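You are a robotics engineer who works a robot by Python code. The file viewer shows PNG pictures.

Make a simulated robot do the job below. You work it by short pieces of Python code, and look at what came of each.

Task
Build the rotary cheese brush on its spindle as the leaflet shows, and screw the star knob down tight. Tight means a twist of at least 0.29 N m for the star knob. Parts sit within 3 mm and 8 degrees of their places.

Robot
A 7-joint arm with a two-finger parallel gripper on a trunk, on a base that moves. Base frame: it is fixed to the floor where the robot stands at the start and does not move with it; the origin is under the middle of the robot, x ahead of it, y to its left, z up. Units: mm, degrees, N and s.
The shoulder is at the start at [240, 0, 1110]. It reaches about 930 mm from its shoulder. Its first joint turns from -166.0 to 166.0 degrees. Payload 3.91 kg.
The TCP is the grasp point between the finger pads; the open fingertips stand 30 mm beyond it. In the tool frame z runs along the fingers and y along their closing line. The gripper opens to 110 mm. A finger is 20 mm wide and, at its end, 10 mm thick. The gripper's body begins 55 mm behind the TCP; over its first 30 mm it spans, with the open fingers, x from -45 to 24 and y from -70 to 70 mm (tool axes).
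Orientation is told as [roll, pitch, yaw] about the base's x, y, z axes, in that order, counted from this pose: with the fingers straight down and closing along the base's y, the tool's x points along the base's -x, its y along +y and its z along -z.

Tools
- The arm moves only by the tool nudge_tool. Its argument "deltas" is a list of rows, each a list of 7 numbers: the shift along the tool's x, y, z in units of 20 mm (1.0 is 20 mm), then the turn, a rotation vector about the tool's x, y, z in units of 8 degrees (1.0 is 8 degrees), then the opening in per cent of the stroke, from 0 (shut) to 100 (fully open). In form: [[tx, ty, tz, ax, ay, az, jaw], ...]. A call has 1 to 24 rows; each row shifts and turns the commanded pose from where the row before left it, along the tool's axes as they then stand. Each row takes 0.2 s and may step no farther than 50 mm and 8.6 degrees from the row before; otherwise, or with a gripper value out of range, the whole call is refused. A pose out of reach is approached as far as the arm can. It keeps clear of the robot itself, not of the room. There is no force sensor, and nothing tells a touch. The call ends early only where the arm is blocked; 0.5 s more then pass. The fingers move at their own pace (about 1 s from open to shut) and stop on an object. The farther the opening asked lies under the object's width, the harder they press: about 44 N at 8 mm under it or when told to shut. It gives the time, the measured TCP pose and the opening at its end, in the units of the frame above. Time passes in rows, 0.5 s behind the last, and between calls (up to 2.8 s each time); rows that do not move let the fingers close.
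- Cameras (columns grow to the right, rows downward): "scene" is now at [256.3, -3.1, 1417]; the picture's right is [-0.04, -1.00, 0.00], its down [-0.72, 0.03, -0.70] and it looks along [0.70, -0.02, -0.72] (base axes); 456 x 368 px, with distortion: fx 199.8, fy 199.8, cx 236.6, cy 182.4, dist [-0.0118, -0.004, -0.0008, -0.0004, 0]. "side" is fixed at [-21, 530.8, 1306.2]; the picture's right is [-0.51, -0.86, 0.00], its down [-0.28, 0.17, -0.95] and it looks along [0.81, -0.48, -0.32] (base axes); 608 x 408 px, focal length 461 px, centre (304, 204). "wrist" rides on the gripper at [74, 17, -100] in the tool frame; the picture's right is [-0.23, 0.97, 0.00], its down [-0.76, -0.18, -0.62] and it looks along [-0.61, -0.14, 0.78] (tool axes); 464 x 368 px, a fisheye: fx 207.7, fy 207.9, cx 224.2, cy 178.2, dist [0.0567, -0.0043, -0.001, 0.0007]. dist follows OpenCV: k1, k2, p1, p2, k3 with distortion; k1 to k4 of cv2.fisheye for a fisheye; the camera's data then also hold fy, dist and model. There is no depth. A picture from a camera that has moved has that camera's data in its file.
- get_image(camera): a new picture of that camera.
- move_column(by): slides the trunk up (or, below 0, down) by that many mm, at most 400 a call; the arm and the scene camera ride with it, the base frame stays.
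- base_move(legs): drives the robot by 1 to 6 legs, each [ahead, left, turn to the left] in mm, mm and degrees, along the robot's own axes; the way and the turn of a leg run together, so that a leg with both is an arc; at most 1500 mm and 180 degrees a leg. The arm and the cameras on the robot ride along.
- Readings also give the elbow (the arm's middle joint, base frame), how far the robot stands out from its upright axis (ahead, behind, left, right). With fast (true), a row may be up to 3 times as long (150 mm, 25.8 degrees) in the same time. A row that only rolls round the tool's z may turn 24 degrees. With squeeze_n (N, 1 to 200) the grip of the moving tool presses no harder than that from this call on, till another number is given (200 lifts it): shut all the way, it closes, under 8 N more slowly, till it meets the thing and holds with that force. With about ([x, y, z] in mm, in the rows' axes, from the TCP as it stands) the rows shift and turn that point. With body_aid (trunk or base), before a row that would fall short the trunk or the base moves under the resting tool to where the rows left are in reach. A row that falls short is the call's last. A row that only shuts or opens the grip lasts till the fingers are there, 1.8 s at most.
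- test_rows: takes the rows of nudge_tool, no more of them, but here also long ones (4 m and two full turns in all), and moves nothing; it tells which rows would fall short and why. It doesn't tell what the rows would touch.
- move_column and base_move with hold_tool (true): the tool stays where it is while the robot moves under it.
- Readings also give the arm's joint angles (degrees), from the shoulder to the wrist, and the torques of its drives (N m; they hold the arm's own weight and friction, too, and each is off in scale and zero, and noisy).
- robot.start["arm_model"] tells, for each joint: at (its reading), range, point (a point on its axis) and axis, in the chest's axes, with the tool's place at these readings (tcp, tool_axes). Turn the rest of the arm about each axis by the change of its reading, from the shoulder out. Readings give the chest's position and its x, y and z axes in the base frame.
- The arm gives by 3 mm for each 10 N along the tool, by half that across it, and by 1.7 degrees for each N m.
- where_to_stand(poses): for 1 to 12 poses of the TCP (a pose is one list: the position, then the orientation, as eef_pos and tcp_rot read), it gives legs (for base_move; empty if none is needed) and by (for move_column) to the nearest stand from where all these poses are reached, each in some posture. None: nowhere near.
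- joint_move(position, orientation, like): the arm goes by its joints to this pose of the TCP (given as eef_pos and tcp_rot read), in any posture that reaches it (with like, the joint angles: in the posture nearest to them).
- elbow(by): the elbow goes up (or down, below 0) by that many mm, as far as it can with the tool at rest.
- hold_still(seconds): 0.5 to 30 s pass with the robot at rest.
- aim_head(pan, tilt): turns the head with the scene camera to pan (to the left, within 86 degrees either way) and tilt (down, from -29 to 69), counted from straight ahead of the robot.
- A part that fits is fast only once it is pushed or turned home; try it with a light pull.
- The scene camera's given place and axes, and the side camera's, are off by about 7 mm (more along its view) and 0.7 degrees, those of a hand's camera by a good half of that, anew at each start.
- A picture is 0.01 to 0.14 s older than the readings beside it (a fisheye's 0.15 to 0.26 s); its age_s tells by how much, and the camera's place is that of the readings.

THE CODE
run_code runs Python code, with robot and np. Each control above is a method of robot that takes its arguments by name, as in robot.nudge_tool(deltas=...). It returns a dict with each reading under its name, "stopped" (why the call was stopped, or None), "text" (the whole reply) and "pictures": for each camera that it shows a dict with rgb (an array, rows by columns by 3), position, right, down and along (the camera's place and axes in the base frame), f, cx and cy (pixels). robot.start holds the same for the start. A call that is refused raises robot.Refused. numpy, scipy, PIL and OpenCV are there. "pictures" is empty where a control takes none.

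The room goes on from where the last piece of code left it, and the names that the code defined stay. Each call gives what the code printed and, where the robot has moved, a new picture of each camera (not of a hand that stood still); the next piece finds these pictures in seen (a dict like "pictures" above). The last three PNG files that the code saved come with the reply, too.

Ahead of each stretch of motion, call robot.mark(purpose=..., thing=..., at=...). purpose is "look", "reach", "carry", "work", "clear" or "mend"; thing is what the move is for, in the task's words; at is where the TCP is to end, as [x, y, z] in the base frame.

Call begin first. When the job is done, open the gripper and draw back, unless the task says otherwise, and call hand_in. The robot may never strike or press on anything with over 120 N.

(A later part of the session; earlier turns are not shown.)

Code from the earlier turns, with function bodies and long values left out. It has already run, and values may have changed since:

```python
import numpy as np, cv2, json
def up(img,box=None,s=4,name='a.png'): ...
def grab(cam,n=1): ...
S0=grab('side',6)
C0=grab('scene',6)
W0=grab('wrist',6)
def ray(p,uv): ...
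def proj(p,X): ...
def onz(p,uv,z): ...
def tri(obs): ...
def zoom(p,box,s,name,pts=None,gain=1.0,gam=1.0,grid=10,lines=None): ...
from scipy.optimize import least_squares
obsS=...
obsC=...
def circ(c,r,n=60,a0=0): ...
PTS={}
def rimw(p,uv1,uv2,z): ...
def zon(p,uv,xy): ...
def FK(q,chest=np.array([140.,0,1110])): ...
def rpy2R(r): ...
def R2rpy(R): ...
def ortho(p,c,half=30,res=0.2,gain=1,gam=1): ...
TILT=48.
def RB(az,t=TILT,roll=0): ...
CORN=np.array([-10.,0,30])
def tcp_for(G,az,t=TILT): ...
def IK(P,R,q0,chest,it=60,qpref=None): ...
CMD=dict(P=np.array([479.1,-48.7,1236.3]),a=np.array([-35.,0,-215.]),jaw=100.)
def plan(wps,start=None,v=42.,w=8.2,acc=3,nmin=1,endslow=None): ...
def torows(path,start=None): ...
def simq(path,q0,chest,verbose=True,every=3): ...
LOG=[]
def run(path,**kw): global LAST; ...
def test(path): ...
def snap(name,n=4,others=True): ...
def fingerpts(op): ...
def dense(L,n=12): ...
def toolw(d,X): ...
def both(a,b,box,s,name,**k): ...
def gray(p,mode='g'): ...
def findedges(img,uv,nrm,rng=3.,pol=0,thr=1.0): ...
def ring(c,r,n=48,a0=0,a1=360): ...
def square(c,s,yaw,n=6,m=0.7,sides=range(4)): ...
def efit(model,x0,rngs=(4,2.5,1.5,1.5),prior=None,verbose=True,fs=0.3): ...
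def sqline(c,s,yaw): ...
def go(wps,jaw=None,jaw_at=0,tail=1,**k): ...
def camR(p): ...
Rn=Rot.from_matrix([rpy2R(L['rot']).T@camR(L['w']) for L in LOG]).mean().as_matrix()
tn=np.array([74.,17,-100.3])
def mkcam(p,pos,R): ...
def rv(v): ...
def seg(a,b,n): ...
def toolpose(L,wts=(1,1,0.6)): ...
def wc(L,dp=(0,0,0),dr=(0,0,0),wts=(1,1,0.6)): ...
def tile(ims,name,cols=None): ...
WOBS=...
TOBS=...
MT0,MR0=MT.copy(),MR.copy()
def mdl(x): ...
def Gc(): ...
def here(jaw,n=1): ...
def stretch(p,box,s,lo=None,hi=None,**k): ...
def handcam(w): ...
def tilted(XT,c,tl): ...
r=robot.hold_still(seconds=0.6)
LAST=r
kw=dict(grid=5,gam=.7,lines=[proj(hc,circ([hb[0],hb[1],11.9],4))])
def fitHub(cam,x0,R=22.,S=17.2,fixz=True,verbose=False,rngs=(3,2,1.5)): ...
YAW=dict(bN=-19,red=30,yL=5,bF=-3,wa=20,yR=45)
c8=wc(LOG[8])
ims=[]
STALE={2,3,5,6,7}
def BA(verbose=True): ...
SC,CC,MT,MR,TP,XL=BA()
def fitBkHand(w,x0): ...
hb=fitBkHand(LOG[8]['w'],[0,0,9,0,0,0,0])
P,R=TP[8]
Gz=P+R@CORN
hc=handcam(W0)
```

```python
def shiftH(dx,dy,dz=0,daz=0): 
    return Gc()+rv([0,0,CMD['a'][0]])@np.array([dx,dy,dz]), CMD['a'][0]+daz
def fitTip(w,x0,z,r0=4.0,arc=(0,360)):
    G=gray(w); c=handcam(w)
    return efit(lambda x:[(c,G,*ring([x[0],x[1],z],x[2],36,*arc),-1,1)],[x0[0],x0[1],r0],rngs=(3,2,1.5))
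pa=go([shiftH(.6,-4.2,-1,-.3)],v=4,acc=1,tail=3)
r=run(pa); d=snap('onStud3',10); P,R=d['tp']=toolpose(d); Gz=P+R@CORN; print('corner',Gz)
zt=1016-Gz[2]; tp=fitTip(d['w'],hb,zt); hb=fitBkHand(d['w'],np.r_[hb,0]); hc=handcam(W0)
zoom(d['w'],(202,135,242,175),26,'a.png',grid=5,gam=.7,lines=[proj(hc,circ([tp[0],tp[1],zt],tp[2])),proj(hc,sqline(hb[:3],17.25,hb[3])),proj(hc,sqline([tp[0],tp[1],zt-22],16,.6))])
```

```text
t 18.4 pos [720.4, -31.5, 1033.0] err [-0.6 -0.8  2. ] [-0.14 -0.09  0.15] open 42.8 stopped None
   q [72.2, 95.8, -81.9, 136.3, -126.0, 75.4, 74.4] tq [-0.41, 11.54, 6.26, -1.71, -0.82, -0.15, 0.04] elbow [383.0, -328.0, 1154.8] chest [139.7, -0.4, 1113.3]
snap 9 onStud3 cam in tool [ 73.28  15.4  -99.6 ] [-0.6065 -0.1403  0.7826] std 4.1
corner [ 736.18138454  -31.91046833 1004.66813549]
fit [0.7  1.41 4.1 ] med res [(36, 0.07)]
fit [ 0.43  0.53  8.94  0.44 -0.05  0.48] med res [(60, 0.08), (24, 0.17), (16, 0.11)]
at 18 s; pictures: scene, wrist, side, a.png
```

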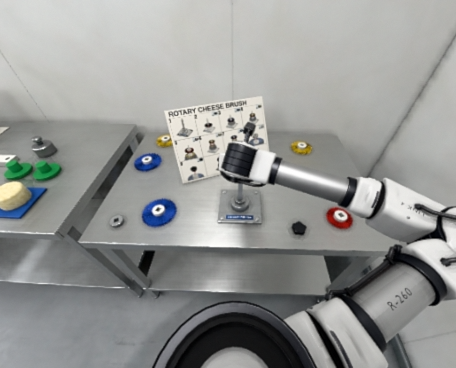

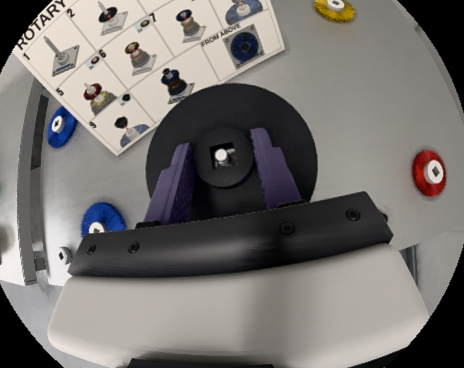

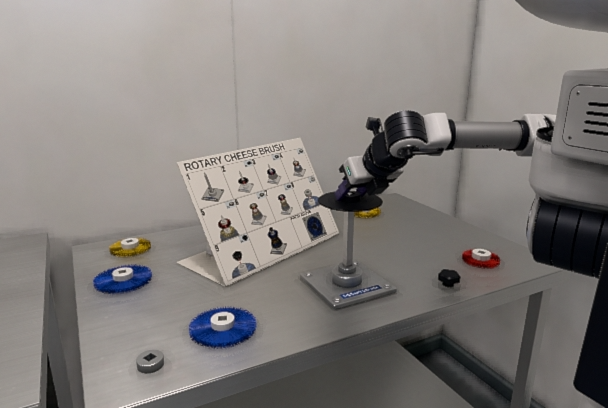

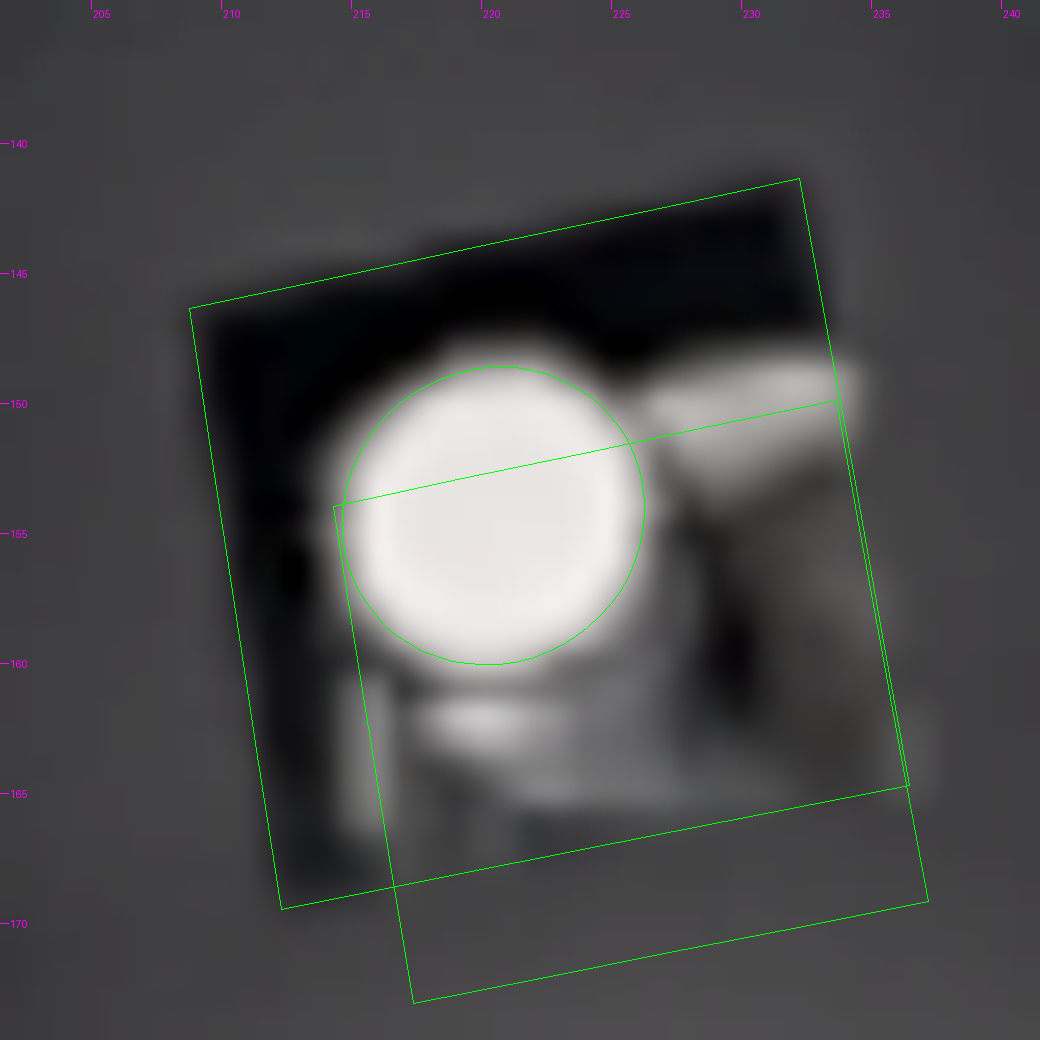

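```python
g1,az=shiftH(.25,.55,-3); g2=g1+[0,0,-15]
pa=go([(g1,az),(g2,az)],v=3.5,acc=1,tail=3)
r=run(pa); d=snap('sq1',8); P,R=d['tp']=toolpose(d); Gz=P+R@CORN; print('corner',Gz)
zt=1016-Gz[2]; hc=handcam(W0); tp=fitTip(d['w'],hb,zt); hb=fitBkHand(d['w'],np.r_[hb,0])
zoom(d['w'],(190,120,250,180),17,'a.png',grid=5,gam=.7,lines=[proj(hc,circ([tp[0],tp[1],zt],tp[2])),proj(hc,sqline(hb[:3],17.25,hb[3]))])
```

```text
t 20.3 pos [720.9, -29.8, 1012.0] err [-0.4  0.4 -1. ] [-0.14 -0.09  0.15] open 42.8 stopped None
   q [72.0, 95.4, -84.5, 136.6, -128.5, 74.6, 75.7] tq [-0.3, 11.75, 6.25, -1.55, -0.81, -0.14, 0.0] elbow [384.6, -328.7, 1145.9] chest [140.2, -0.4, 1108.6]
snap 10 sq1 cam in tool [  75.88   16.07 -101.2 ] [-0.6064 -0.1413  0.7824] std 3.5
corner [736.82891789 -30.71627692 985.51762716]
fit [ 0.27 -0.05  4.11] med res [(36, 0.05)]
fit [ 0.33  0.62  8.95  2.77 -0.15  0.4 ] med res [(60, 0.07), (24, 0.12), (12, 0.25)]
at 20 s; pictures: scene, wrist, side, a.png
```

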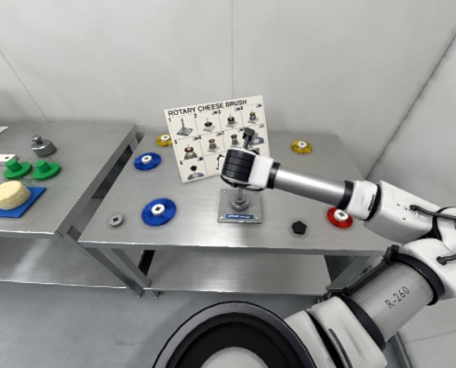

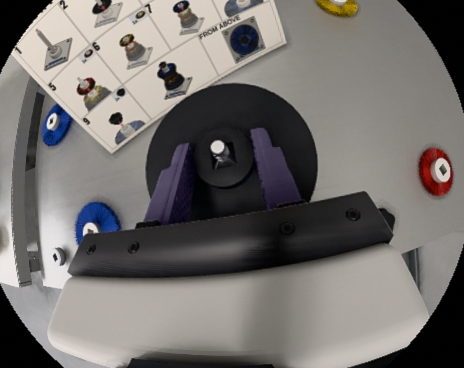

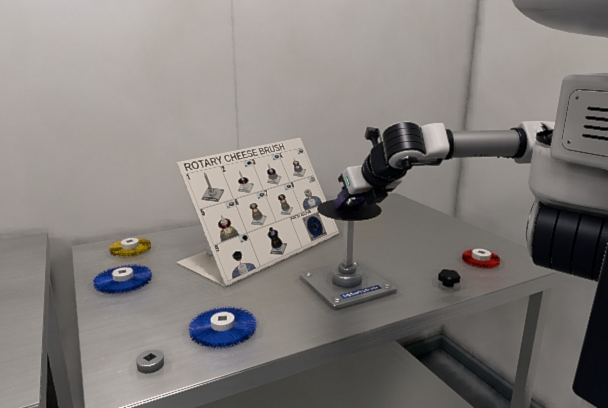

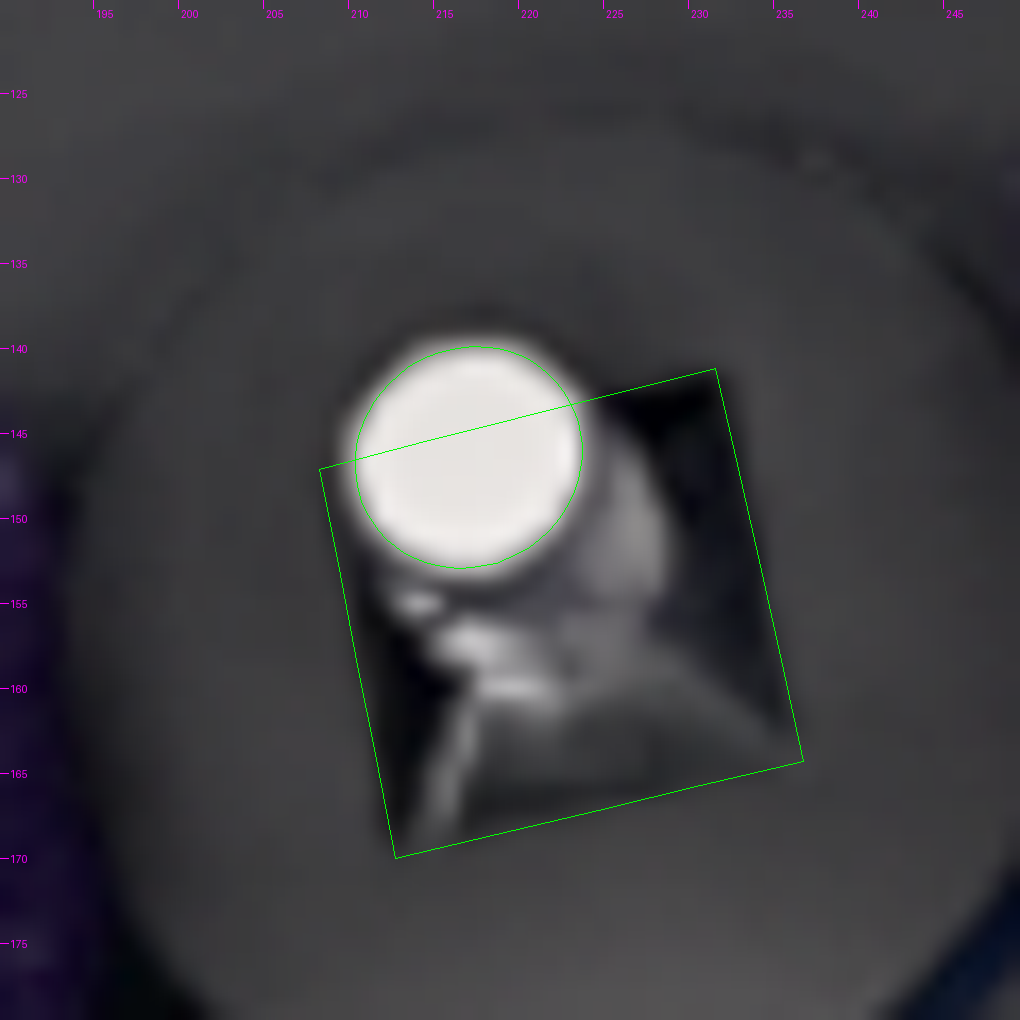

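```python
for n,uv in dict(tip=(349,192.8),sqtop=(348.6,201.5),shoulder=(346.8,264.8),boss=(346.5,271.5)).items(): print(n,zon(SC,uv,(736.7,-31.2)).round(1))
g1,az=shiftH(0,-.25,0); g1[2]=857
pa=go([(g1,az)],v=13,acc=3,endslow=4,tail=3); print(len(pa),test(pa))
r=run(pa); d=snap('low1',8); P,R=d['tp']=toolpose(d); Gz=P+R@CORN; print('corner',Gz)
def fitRim(w,x0,R=69.9,dz=14.5):
    G=gray(w); c=handcam(w)
    return efit(lambda x:[(c,G,*tilted(ring(x[:3]-[0,0,dz],R,60,-95,110),x[:3],x[3:5]),1,1),(c,G,*tilted(ring(x[:3],21.65,24,130,230),x[:3],x[3:5]),-1,.5)],x0)
fitRim(d['w'],[.4,.5,9,0,.4])
zoom(d['s'],(300,190,410,310),8,'a.png',gain=1.6)
```

```text
tip [ 736.9  -30.9 1016.8]
sqtop [737.  -30.8 997.3]
shoulder [736.6 -31.4 848.4]
boss [736.7 -31.2 831.8]
16 every row is in reach
t 23.6 pos [721.8, -30.1, 884.5] err [ 0.6  0.3 -0. ] [-0.14 -0.09  0.15] open 42.8 stopped None
   q [71.1, 85.1, -104.0, 134.9, -151.2, 70.6, 80.6] tq [-0.88, 12.05, 6.43, 3.05, -0.79, -0.27, 0.02] elbow [386.9, -328.0, 1068.0] chest [140.2, -0.4, 1108.6]
snap 11 low1 cam in tool [  73.88   16.33 -100.59] [-0.6058 -0.1398  0.7832] std 6.6
corner [737.19453561 -31.12543332 857.06160821]
fit [ 0.34  0.7   9.04 -0.29  0.48] med res [(50, 0.08), (24, 0.1)]
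at 24 s; pictures: scene, wrist, side, a.png
```

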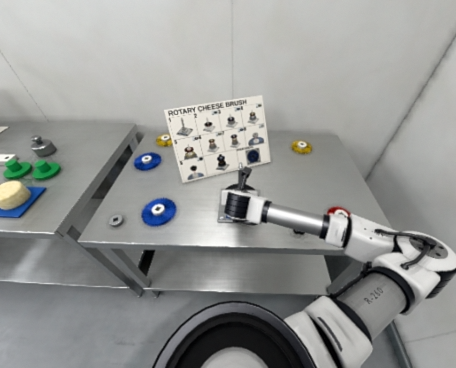

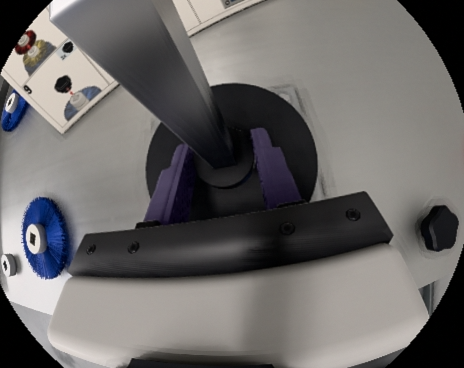

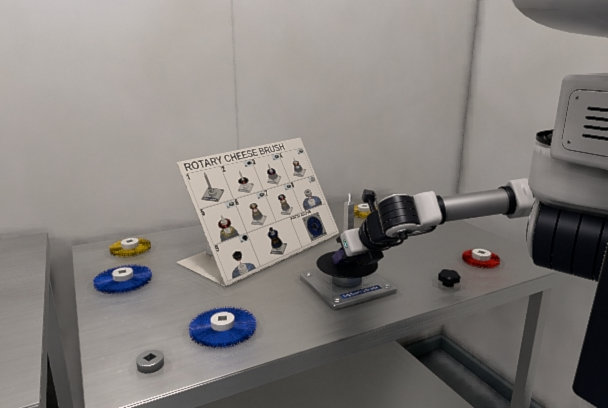

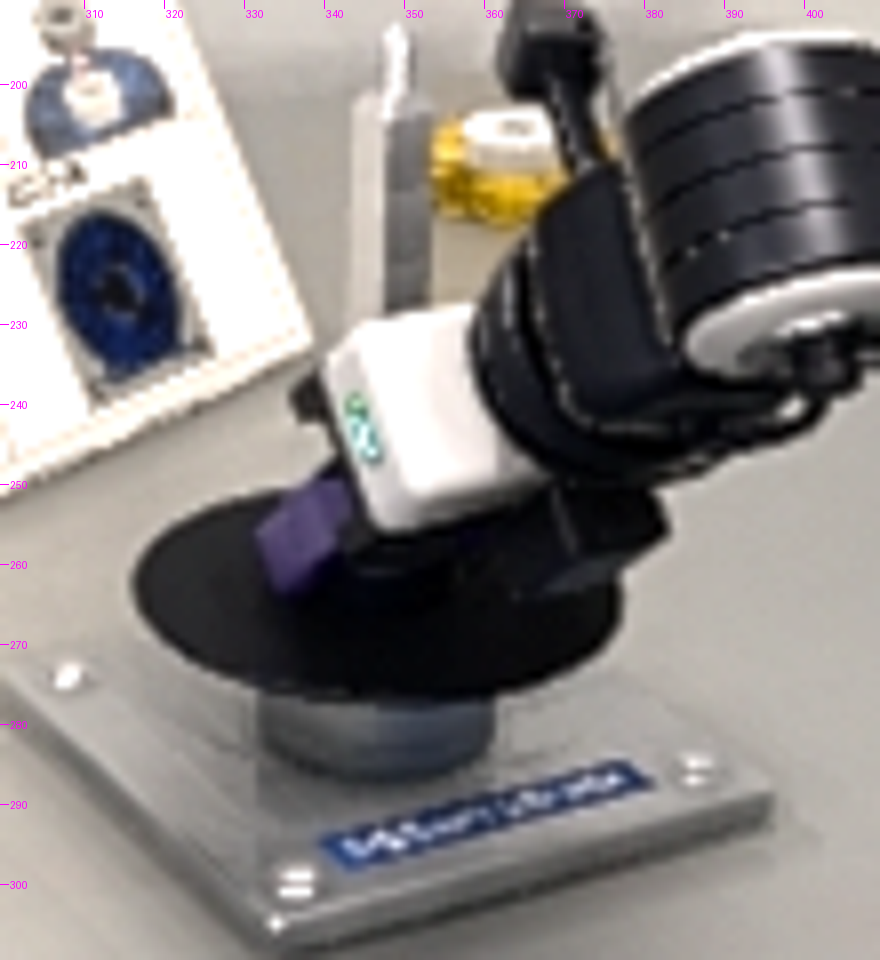

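```python
g1,az=shiftH(0,0,-4.5)
pa=go([(g1,az)],v=2.5,acc=1,tail=2)
r=run(pa); d=snap('seat1',4); P,R=d['tp']=toolpose(d); print('corner',P+R@CORN); fitRim(d['w'],[.4,.5,9,0,.4])
SP=np.array([736.7,-31.2]); STACK=dict(z=864.)
LTL,LBL,LBR=XL['lTL'],XL['lBL'],XL['lBR']
LEAF=np.array([LBL+u*(LBR-LBL)+v*(LTL-LBL) for u in np.linspace(0,1,30) for v in np.linspace(0,1,22)])
def bodypts(q,chest,jaw=60,disc=0):
    p,R,pts,axs=FK(q,chest); S=[]
    for a,b,rr in ((pts[1],pts[3],58),(pts[3],pts[5],52),(pts[5],p-R[:,2]*120,50)):
        S+=[np.r_[x,rr] for x in np.linspace(a,b,12)]
    T=[(x,y,z,3) for x in (-22,22) for y in np.linspace(-68,68,9) for z in (-57,-80,-105)]+[(-43,y,z,3) for y in(-20,20) for z in (-80,-120)]+[(83,19,-111,22)]
    T+=[(0,s*(jaw*.55+6),z,10) for s in (1,-1) for z in (22,0,-25,-50)]
    T=np.array(T,float); S=np.vstack([S,np.c_[p+T[:,:3]@R.T,T[:,3]]])
    if disc:
        c=p+R@CORN; S=np.vstack([S,np.c_[circ(c-[0,0,6],disc-7,24),np.full(25,7)]])
    return S
def clear(path,q0=None,chest=None,disc=0,verbose=True):
    q0=q0 if q0 is not None else LAST['joint angles']; chest=np.array(chest if chest is not None else LAST['chest position'])
    qs=simq(path,q0,chest,False); out=[]
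    for q,(p,a,j) in zip(qs,path):
        S=bodypts(q,chest,j,disc); X,rr=S[:,:3],S[:,3]
        h=np.linalg.norm(X[:,:2]-SP,axis=1)
        dsp=(np.hypot(np.maximum(h-11,0),np.maximum(X[:,2]-1017,0))-rr).min()
        dst=(np.hypot(np.maximum(h-68,0),np.maximum(X[:,2]-(STACK['z']-12),0))-rr).min()
        dl=(np.linalg.norm(X[:,None]-LEAF[None],axis=2).min(1)-rr).min()
        dt=(X[:36,2]-rr[:36]-802).min()
        out.append((dsp,dst,dl,dt,np.linalg.norm(FK(q,chest)[0]-p)))
    out=np.array(out); qs=np.array(qs)
    if verbose:
        print(len(path),'rows; min spindle,stack,leaflet,table',out[:,:4].min(0).round(0),'at',out[:,:4].argmin(0),'end',out[-1,:4].round(0),'ikerr',out[:,4].max().round(1)); print('   qmin',qs.min(0).round(0),'qmax',qs.max(0).round(0),'qend',qs[-1].round(0))
    return qs,out
for az in (-22,68):
    st=dict(CMD); st['jaw']=60
    pa=go([(Gc()+[-60,4,35],-4),([655,70,925],(az-4)/2),([714,274,870],az)],start=st)
    print(az,test(pa)); qs,o=clear(pa); print(o[:,0].round(0))
```

```text
t 24.5 pos [720.9, -29.2, 881.1] err [-0.3  1.2  1.1] [-0.23 -0.38 -0.02] open 42.8 stopped None
   q [71.0, 84.7, -104.4, 134.8, -151.9, 70.7, 80.7] tq [-1.26, 10.69, 4.7, 3.49, 0.02, -0.31, -0.04] elbow [387.8, -327.9, 1067.4] chest [139.7, -0.6, 1108.8]
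snap 12 seat1 cam in tool [  75.79   16.21 -100.72] [-0.609  -0.1414  0.7805] std 3.4
corner [736.88380978 -30.40504361 854.00673817]
fit [ 0.35  0.62  9.   -0.21  0.47] med res [(50, 0.07), (24, 0.07)]
-22 would fall short: row 3, 4, 5 (row 3: joint 4 at its end (1 is at the shoulder); short by 7.0 mm and 0.0 degrees; another posture of the arm reaches the last pose; with body_aid the robot looks for a place from which the rows are in reach)
13 rows; min spindle,stack,leaflet,table [ 19.   9. 176. 114.] at [ 0  0 12  0] end [107. 196. 176. 126.] ikerr 16.0
   qmin [   7.   85. -104.  110. -151.   71.   81.] qmax [  76.   94.  -94.  147. -130.  112.  125.] qend [   7.   94. -104.  110. -130.  104.  125.]
[ 19.  31.  52.  49.  72. 103. 132. 135. 120. 108. 106. 106. 107.]
68 would fall short: row 3, 4 (row 3: joint 4 at its end (1 is at the shoulder); short by 6.0 mm and 0.0 degrees; another posture of the arm reaches the last pose; with body_aid the robot looks for a place from which the rows are in reach)
15 rows; min spindle,stack,leaflet,table [ 18.  10. 138. 115.] at [ 0  0 14  0] end [ 81. 145. 138. 126.] ikerr 18.3
   qmin [  39.   85. -109.  117. -151.   22.   21.] qmax [  79.  101.  -96.  147. -105.   75.   82.] qend [  39.  101. -109.  117. -105.   22.   21.]
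[ 18.  30.  51.  41.  34.  39.  61.  71.  83.  90. 104.  94.  85.  81.  81.]
at 25 s; pictures: scene, wrist, side
```

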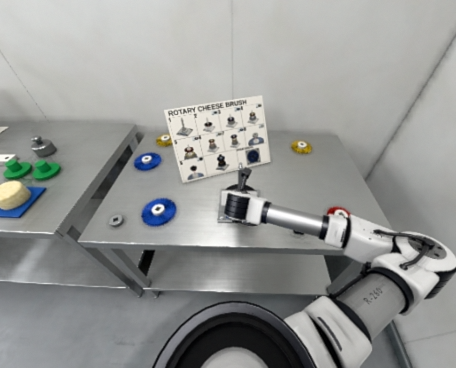

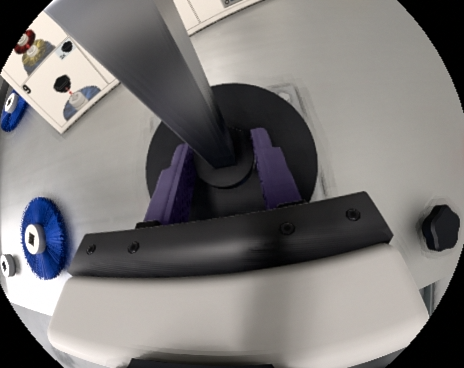

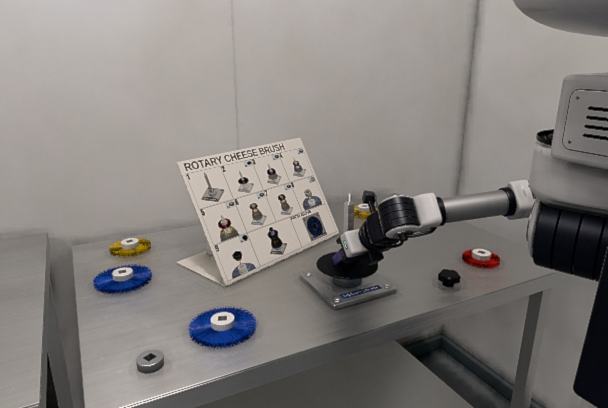

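```python
STACK['z']=863
c11=wc(LOG[12]); f=fitHub(c11,[*XL['bN'],-20],verbose=True)
f5=fitHub(mkcam(LOG[5]['w'],TP[5][0]+TP[5][1]@MT,TP[5][1]@MR),[*XL['bN'],-20],verbose=True); fs=fitHub(SC,[*XL['bN'],-20],verbose=True)
st=dict(CMD); st['jaw']=58
pa=go([(Gc()+[-40,3,22],-4),([690,70,905],-6),([714,274,866],-20)],start=st,v=36,tail=3)
print(test(pa)); qs,o=clear(pa); print(o[:,:2].T.round(0))
st2=dict(P=tcp_for([714,274,815],-20),a=np.array([-20,TILT,0]),jaw=0)
pb=go([([714,272,850],-20),([725,170,985],-12),([736,20,1045],-4),([736.7,-31,1036],-4)],start=st2)
qs2,o=clear(pb,qs[-1],disc=64); print(o[:,0].round(0))
```

```text
fit [713.69 272.92 -24.51  16.11] med res [(20, 0.12)]
fit [713.96 273.38 -27.76  16.02] med res [(20, 0.06)]
fit [713.79 273.92 -22.82  16.09] med res [(20, 0.07)]
every row is in reach
16 rows; min spindle,stack,leaflet,table [ 17.   9. 173. 113.] at [ 0  0 13  0] end [ 85. 186. 173. 122.] ikerr 0.0
   qmin [   9.   84. -104.  111. -151.   71.   81.] qmax [  74.   87.  -95.  144. -137.  109.  119.] qend [   9.   87. -100.  111. -137.  108.  119.]
[[ 17.  26.  28.  28.  46.  72. 101. 131. 121. 106.  88.  82.  82.  83.  84.  85.]
 [  9.  19.  38.  49.  55.  61.  75.  95. 119. 144. 170. 176. 178. 181. 184. 186.]]
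14 rows; min spindle,stack,leaflet,table [ 15. 142. 103.  84.] at [9 5 0 0] end [ 22. 172. 228. 249.] ikerr 0.0
   qmin [   8.   86. -104.  110. -139.   76.   73.] qmax [  72.  104.  -76.  135. -119.  105.  122.] qend [  72.   99.  -77.  135. -120.   76.   73.]
[ 81.  88. 105. 130. 153. 139. 107.  74.  40.  15.  16.  25.  22.  22.]
at 25 s; pictures: scene, wrist, side
```

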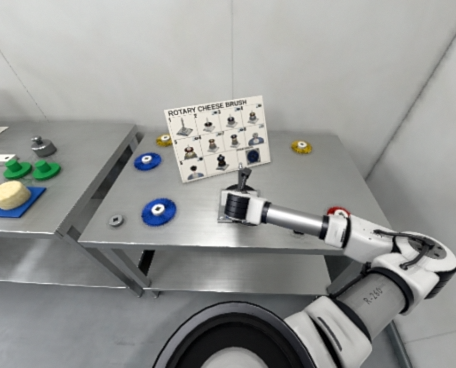

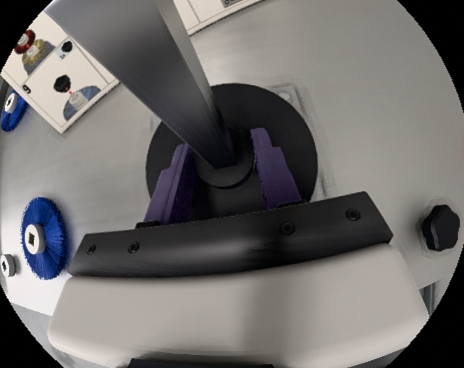

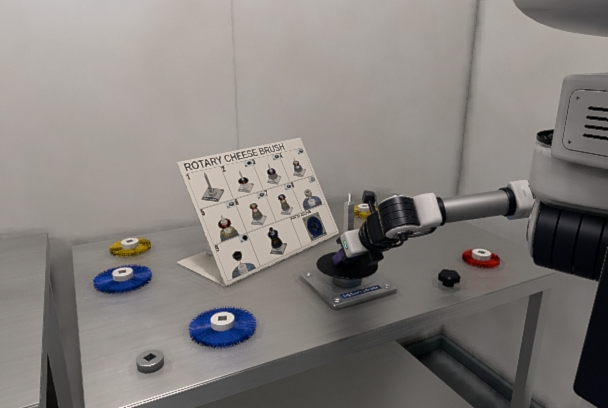

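```python
robot.mark(purpose='clear',thing='black disc',at=[681,-27,902])
r=run(here(58))
pa=go([(Gc()+[-40,3,22],-4),([690,70,905],-6),([714,273.5,862],-17)],v=36,tail=3)
print(test(pa)); qs,o=clear(pa); print(FK(qs[-1],np.array(LAST['chest position']))[2][3])
robot.mark(purpose='reach',thing='blue brush disc',at=[699,278,840])
r=run(pa); d=snap('preBN',8)
zoom(d['w'],(130,60,330,220),6,'a.png')
zoom(d['s'],(180,170,420,360),5,'b.png',gain=1.3)
```

```text
t 25.3 pos [721.8, -28.8, 879.3] err [ 0.6  1.6 -0.7] [-0.17 -0.49 -0.05] open 63.4 stopped None
   q [71.0, 84.5, -104.6, 134.9, -152.2, 70.7, 80.9] tq [-0.05, 10.71, 5.04, 2.63, -0.46, 0.01, 0.01] elbow [390.5, -326.5, 1063.7] chest [140.0, -0.3, 1108.6]
every row is in reach
16 rows; min spindle,stack,leaflet,table [ 17.   9. 169. 113.] at [ 0  0 13  0] end [ 82. 179. 169. 118.] ikerr 0.0
   qmin [  11.   84. -104.  113. -151.   71.   81.] qmax [  74.   87.  -95.  144. -140.  108.  116.] qend [  11.   86. -100.  113. -140.  106.  116.]
[ 598.90848553  -32.8792991  1077.37321068]
t 28.6 pos [700.6, 278.7, 887.9] err [ 1.5  0.6 -1.6] [-0.12 -0.17  0.03] open 63.4 stopped None
   q [8.0, 95.8, -107.4, 112.3, -131.6, 98.8, 124.2] tq [0.04, 15.23, 6.09, -0.07, -0.66, 0.3, -0.03] elbow [597.6, -16.1, 1139.1] chest [139.7, -0.0, 1114.3]
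snap 13 preBN cam in tool [  75.48   15.57 -101.29] [-0.6072 -0.1407  0.7821] std 4.7
at 29 s; pictures: scene, wrist, side, a.png, b.png
```

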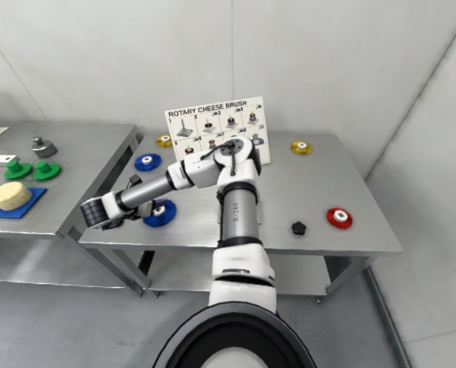

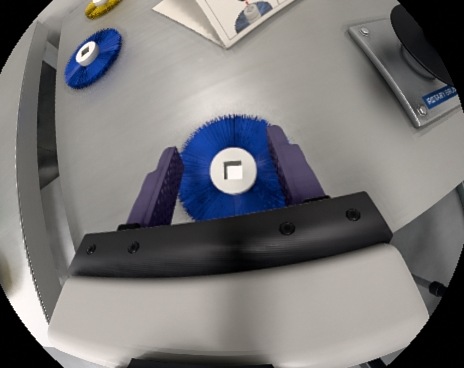

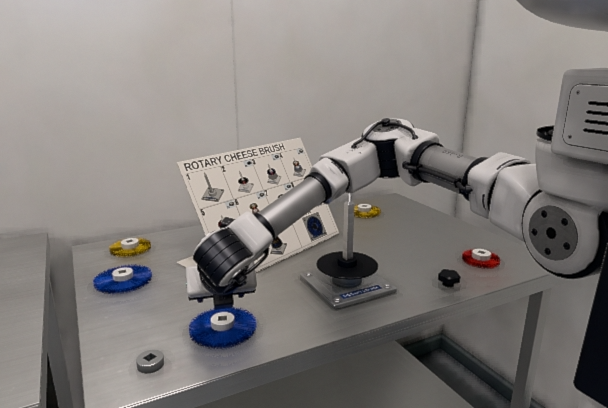

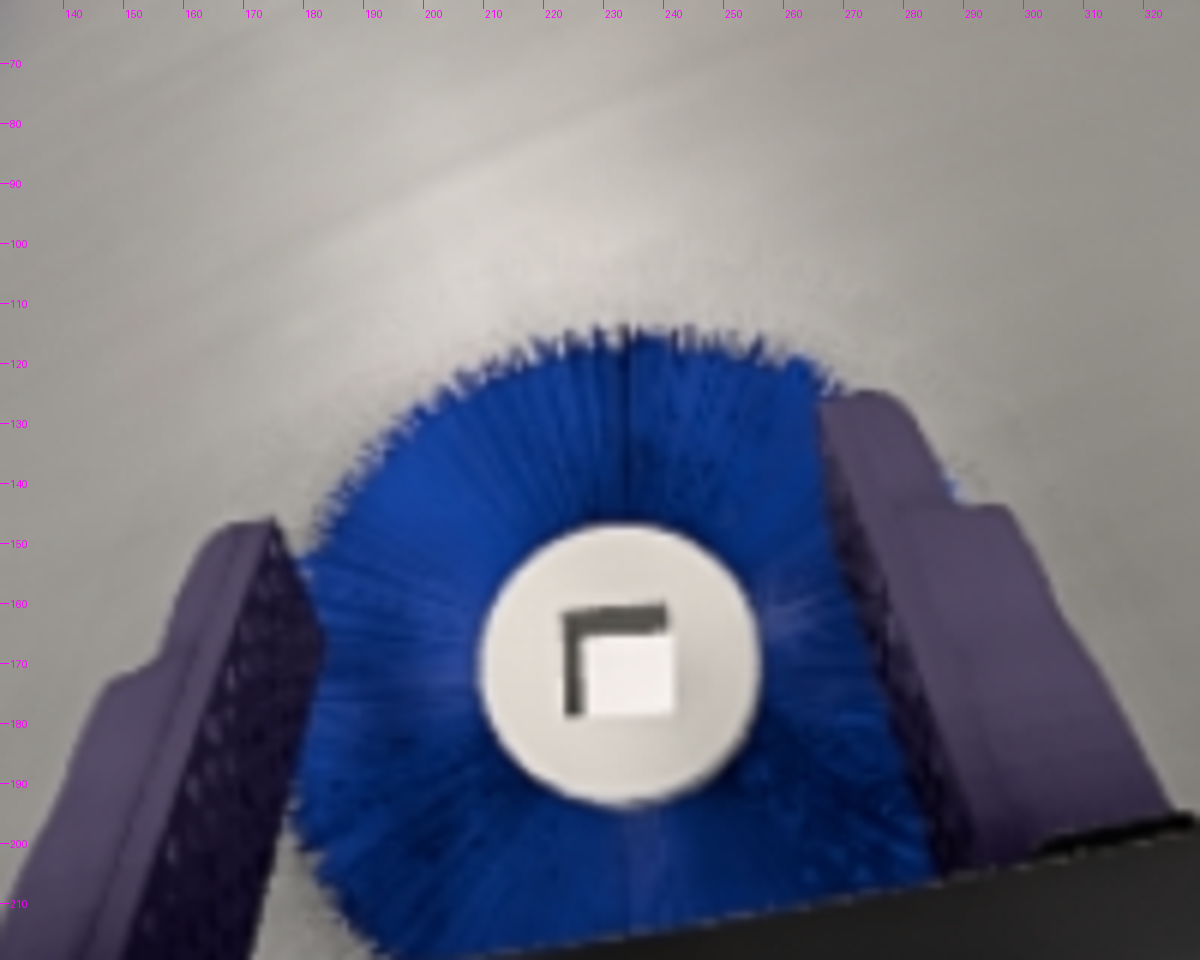

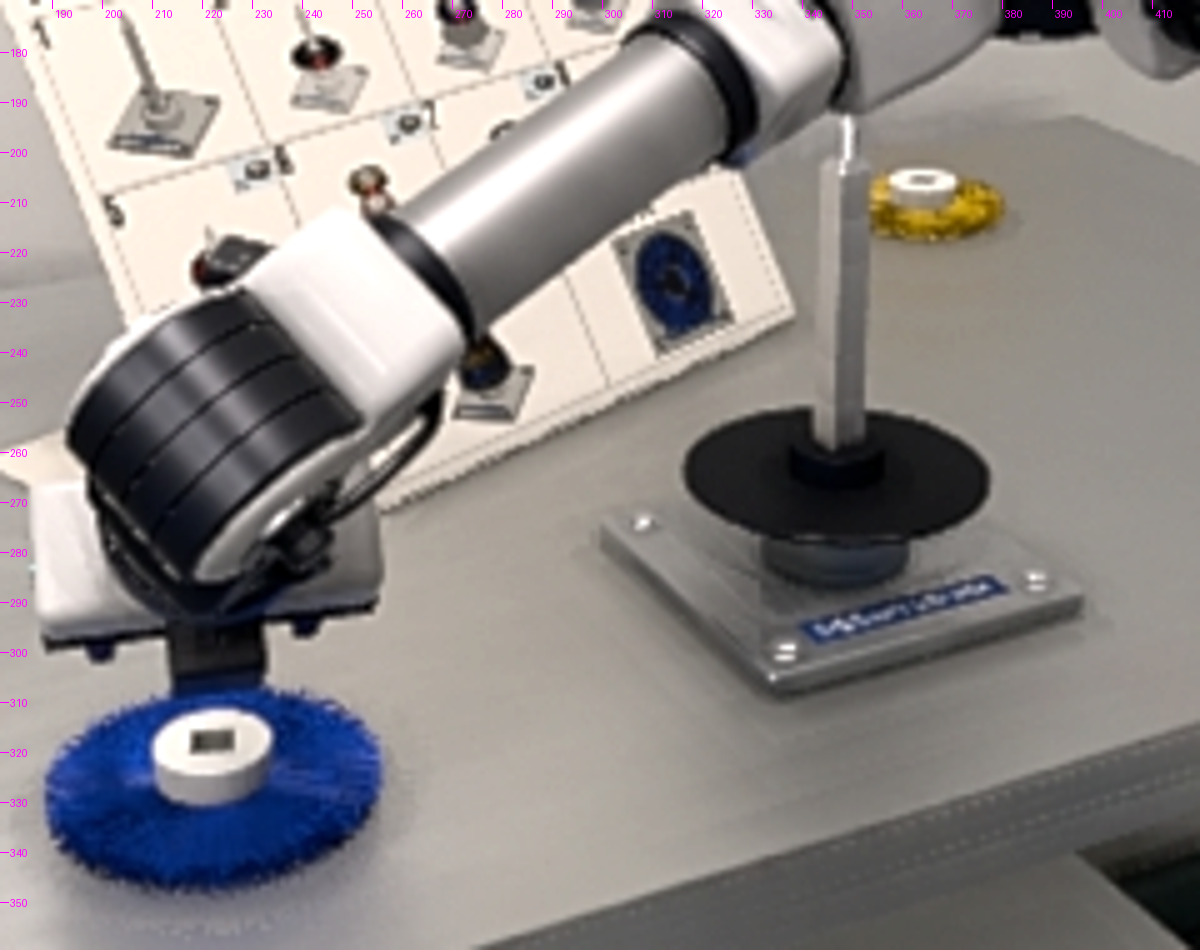

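```python
def fitWhite(w,x0,R=22.0,arc=None,tilt=False,sides=(0,1),verbose=True,rngs=(4,2.5,1.5,1.5)):
    """hub top in hand frame: x,y,z,yaw,hole size"""
    G=gray(w,'min'); G2=gray(w); c=handcam(w); arcs=arc or [(0,360)]
    def mdl(x):
        tl=x[5:7] if tilt else (0,0)
        o=[(c,G,*tilted(ring(x[:3],R,int(abs(b-a)/6),a,b),x[:3],tl),-1,1) for a,b in arcs]
        return o+[(c,G2,*tilted(square(x[:3],x[4],x[3],n=9,sides=sides),x[:3],tl),1,1)]
    return efit(mdl,list(x0[:4])+[17]+([0,0] if tilt else []),verbose=verbose,rngs=rngs)
def showWhite(w,h,name='a.png',extra=[],box=None):
    hc=handcam(w); u=proj(hc,h[:3])[0].astype(int); box=box or (u[0]-42,u[1]-42,u[0]+42,u[1]+42)
    return zoom(w,box,11,name,lines=[proj(hc,circ(h[:3],22)),proj(hc,sqline(h[:3],h[4],h[3]))]+extra)
def corner(d): P,R=d.setdefault('tp',toolpose(d)); return P+R@CORN
def w2h(d,X): P,R=d.setdefault('tp',toolpose(d)); return RB(0)@(R.T@(np.array(X)-P)-CORN)
def h2w(d,X): P,R=d.setdefault('tp',toolpose(d)); return P+R@(RB(0).T@np.array(X)+CORN)
d=LOG[13]; h0=w2h(d,XL['bN']); print(h0)
h=fitWhite(d['w'],[*h0,-7]); print(h2w(d,h[:3])); showWhite(d['w'],h)
# hub height and bristle level from the side camera
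for z in (809,811,813): print(z,proj(SC,[714+22*np.cos(np.radians(161)),274+22*np.sin(np.radians(161)),z]).round(1))
zoom(d['s'],(200,305,245,340),20,'b.png',grid=5,lines=[proj(SC,circ(XL['bN'],22)),proj(SC,circ(XL['bN']-[0,0,11],22))])
```

```text
[ -1.37609764  -0.7619811  -38.90877871]
fit [ -1.07  -0.33 -38.79  -7.7   17.09] med res [(60, 0.11), (18, 0.08)]
[714.39402351 274.33166222 822.67716314]
809 [[222.8 330.4]]
811 [[222.7 329.5]]
813 [[222.6 328.5]]
at 29 s; pictures: a.png, b.png
```

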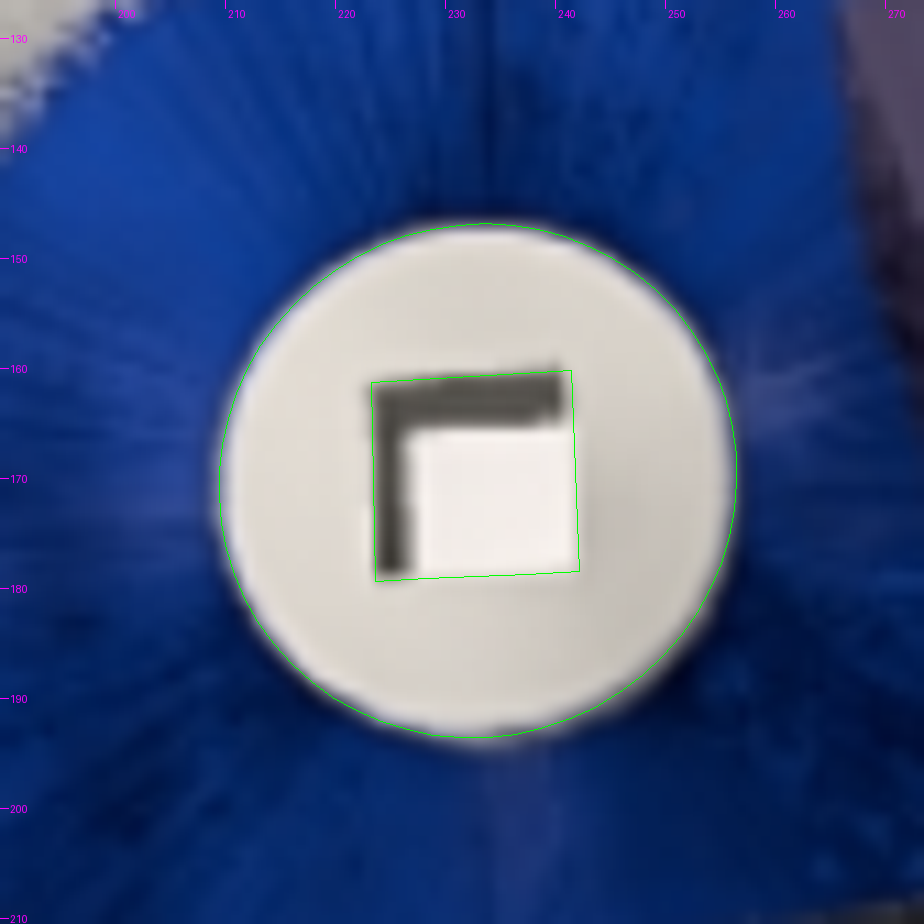

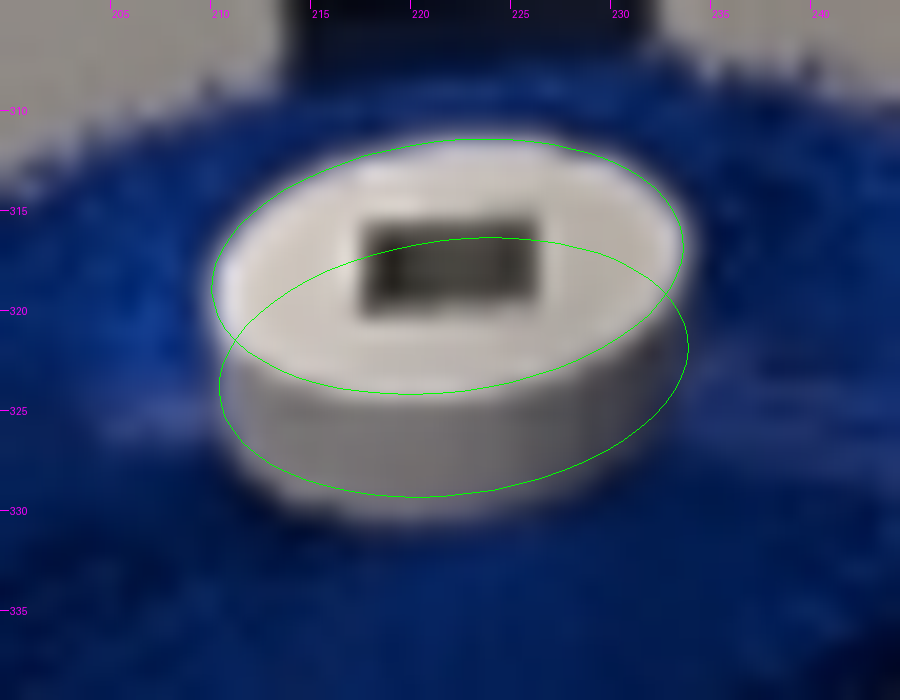

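```python
def grasp(d,h,az=None,depth=10.,v=14):
    X=h2w(d,h[:3]); off=corner(d)-Gc(); g=X-[0,0,depth]-0.4*off
    az=CMD['a'][0]+h[3] if az is None else az
    print('hub',X.round(1),'off',off.round(1),'target',g.round(1),az)
    pa=go([(g+[0,0,14],az),(g,az)],v=v,w=4,acc=2,tail=1)
    return pa+[(pa[-1][0],pa[-1][1],0)]*2
pa=grasp(d,h); print(test(pa)); clear(pa)
r=run(pa); d=snap('gripBN',8)
hw=fitWhite(d['w'],[0,0,10,0],arc=[(-55,55),(125,235)]); showWhite(d['w'],hw)
```

```text
hub [714.4 274.3 822.7] off [ 1.4  0.9 -0.5] target [713.8 274.  812.9] -24.6963607703206
every row is in reach
8 rows; min spindle,stack,leaflet,table [101. 194. 155.  69.] at [4 0 6 7] end [102. 205. 155.  69.] ikerr 0.0
   qmin [   4.   91. -111.  106. -132.  100.  125.] qmax [   7.   95. -108.  111. -131.  102.  131.] qend [   4.   91. -111.  106. -132.  101.  131.]
t 31.3 pos [699.3, 281.2, 840.5] err [-0.3  0.7  0.1] [-0.02 -0.21  0.17] open 42.4 stopped None
   q [2.9, 94.5, -112.8, 106.4, -128.9, 98.9, 132.4] tq [-0.38, 15.7, 5.83, -0.38, -0.55, 0.43, 0.01] elbow [601.9, 12.3, 1121.3] chest [141.5, -0.2, 1105.7]
snap 14 gripBN cam in tool [  74.91   16.2  -100.18] [-0.608  -0.1427  0.781 ] std 3.2
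fit [ 0.12 -0.1   8.51  0.74 17.25] med res [(18, 0.08), (15, 0.26), (18, 0.1)]
at 31 s; pictures: scene, wrist, side, a.png
```

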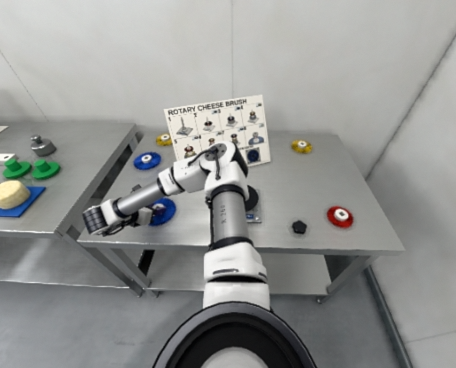

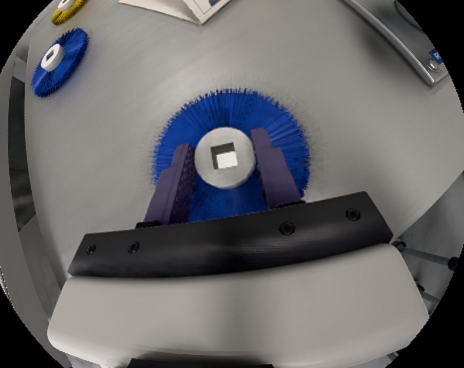

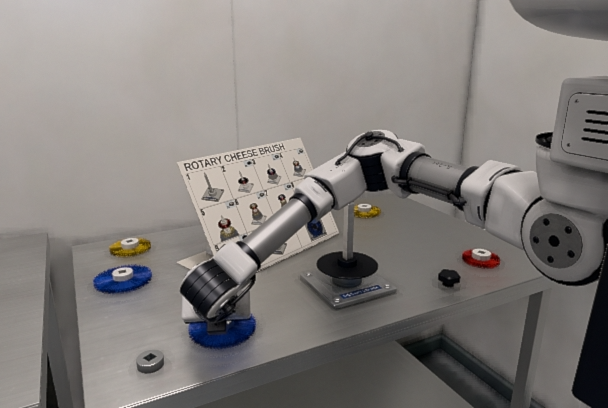

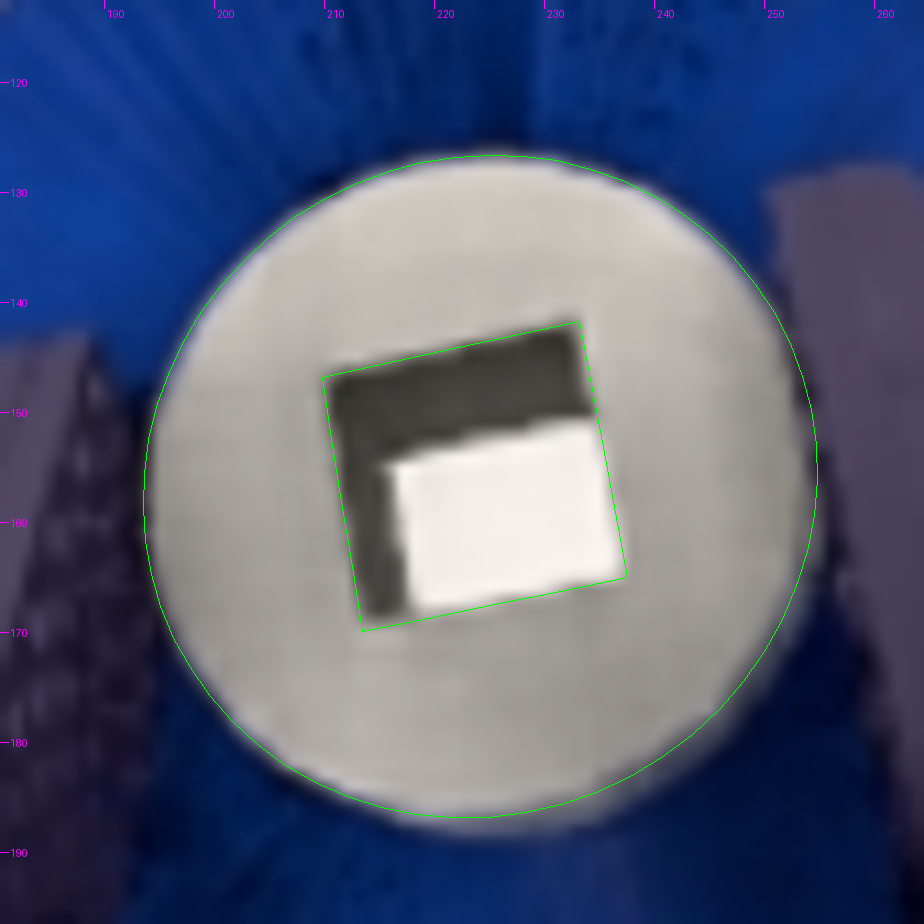

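```python
HOLE=np.array([737.2,-30.8]); SPYAW=-3.6
def endst(pa): return dict(P=pa[-1][0],a=np.array(pa[-1][1]),jaw=pa[-1][2])
def overG(hw,z,k=0):
    az=SPYAW-hw[3]+90*k; return np.r_[HOLE-(rv([0,0,az])@np.r_[hw[:2],0])[:2],z],az
gB,az=overG(hw,1038); gC,_=overG(hw,1011)
g=Gc()
pa=go([(g+[0,-2,35],CMD['a'][0]),([725,175,990],-13),([736,25,1050],az),(gB,az)],v=42,tail=0,endslow=4)
pa+=go([(gC,az)],start=endst(pa),v=9,acc=2,tail=3)
print(test(pa)); qs,o=clear(pa,disc=64); print(o[:,0].round(0))
robot.mark(purpose='carry',thing='blue brush disc',at=[721,-30,904])
r=run(pa); d=snap('studBN',8)
def look(d,hw):
    zt=1016-corner(d)[2]; hc=handcam(W0)
    h=fitWhite(d['w'],hw,arc=[(-70,70),(110,135),(225,250)],rngs=(2,1.5,1.5))
    return zt,h
zt,h=look(d,hw); print(corner(d),zt)
showWhite(d['w'],h,extra=[proj(handcam(W0),circ([h[0],h[1],zt],4.1))])
```

```text
every row is in reach
21 rows; min spindle,stack,leaflet,table [ -3. 147. 103.  83.] at [20 20  0  0] end [ -3. 147. 215. 246.] ikerr 0.0
   qmin [   3.   96. -112.  107. -128.   71.   76.] qmax [  73.  112.  -77.  136. -116.  101.  132.] qend [  73.  103.  -82.  136. -122.   71.   78.]
[113. 124. 144. 168. 167. 136. 102.  66.  32.  20.  22.  27.  24.  20.  14.   7.   0.  -3.  -3.  -3.  -3.]
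t 35.6 pos [720.6, -28.1, 1039.1] err [-0.9  1.4  0.6] [ 0.06 -0.1  -0.09] open 42.4 stopped None
   q [72.4, 101.5, -82.8, 136.1, -123.7, 71.7, 77.9] tq [-0.5, 11.89, 6.31, -2.87, -0.8, -0.12, 0.01] elbow [379.6, -327.3, 1187.2] chest [141.2, 1.1, 1111.6]
snap 15 studBN cam in tool [  72.98   15.72 -100.62] [-0.6065 -0.1411  0.7825] std 6.3
fit [ 0.72  0.11  7.03  0.7  17.12] med res [(23, 0.08), (4, 0.1), (4, 0.08), (18, 0.06)]
[ 736.08941362  -29.12438958 1011.26724176] 4.732758239887062
at 36 s; pictures: scene, wrist, side, a.png
```

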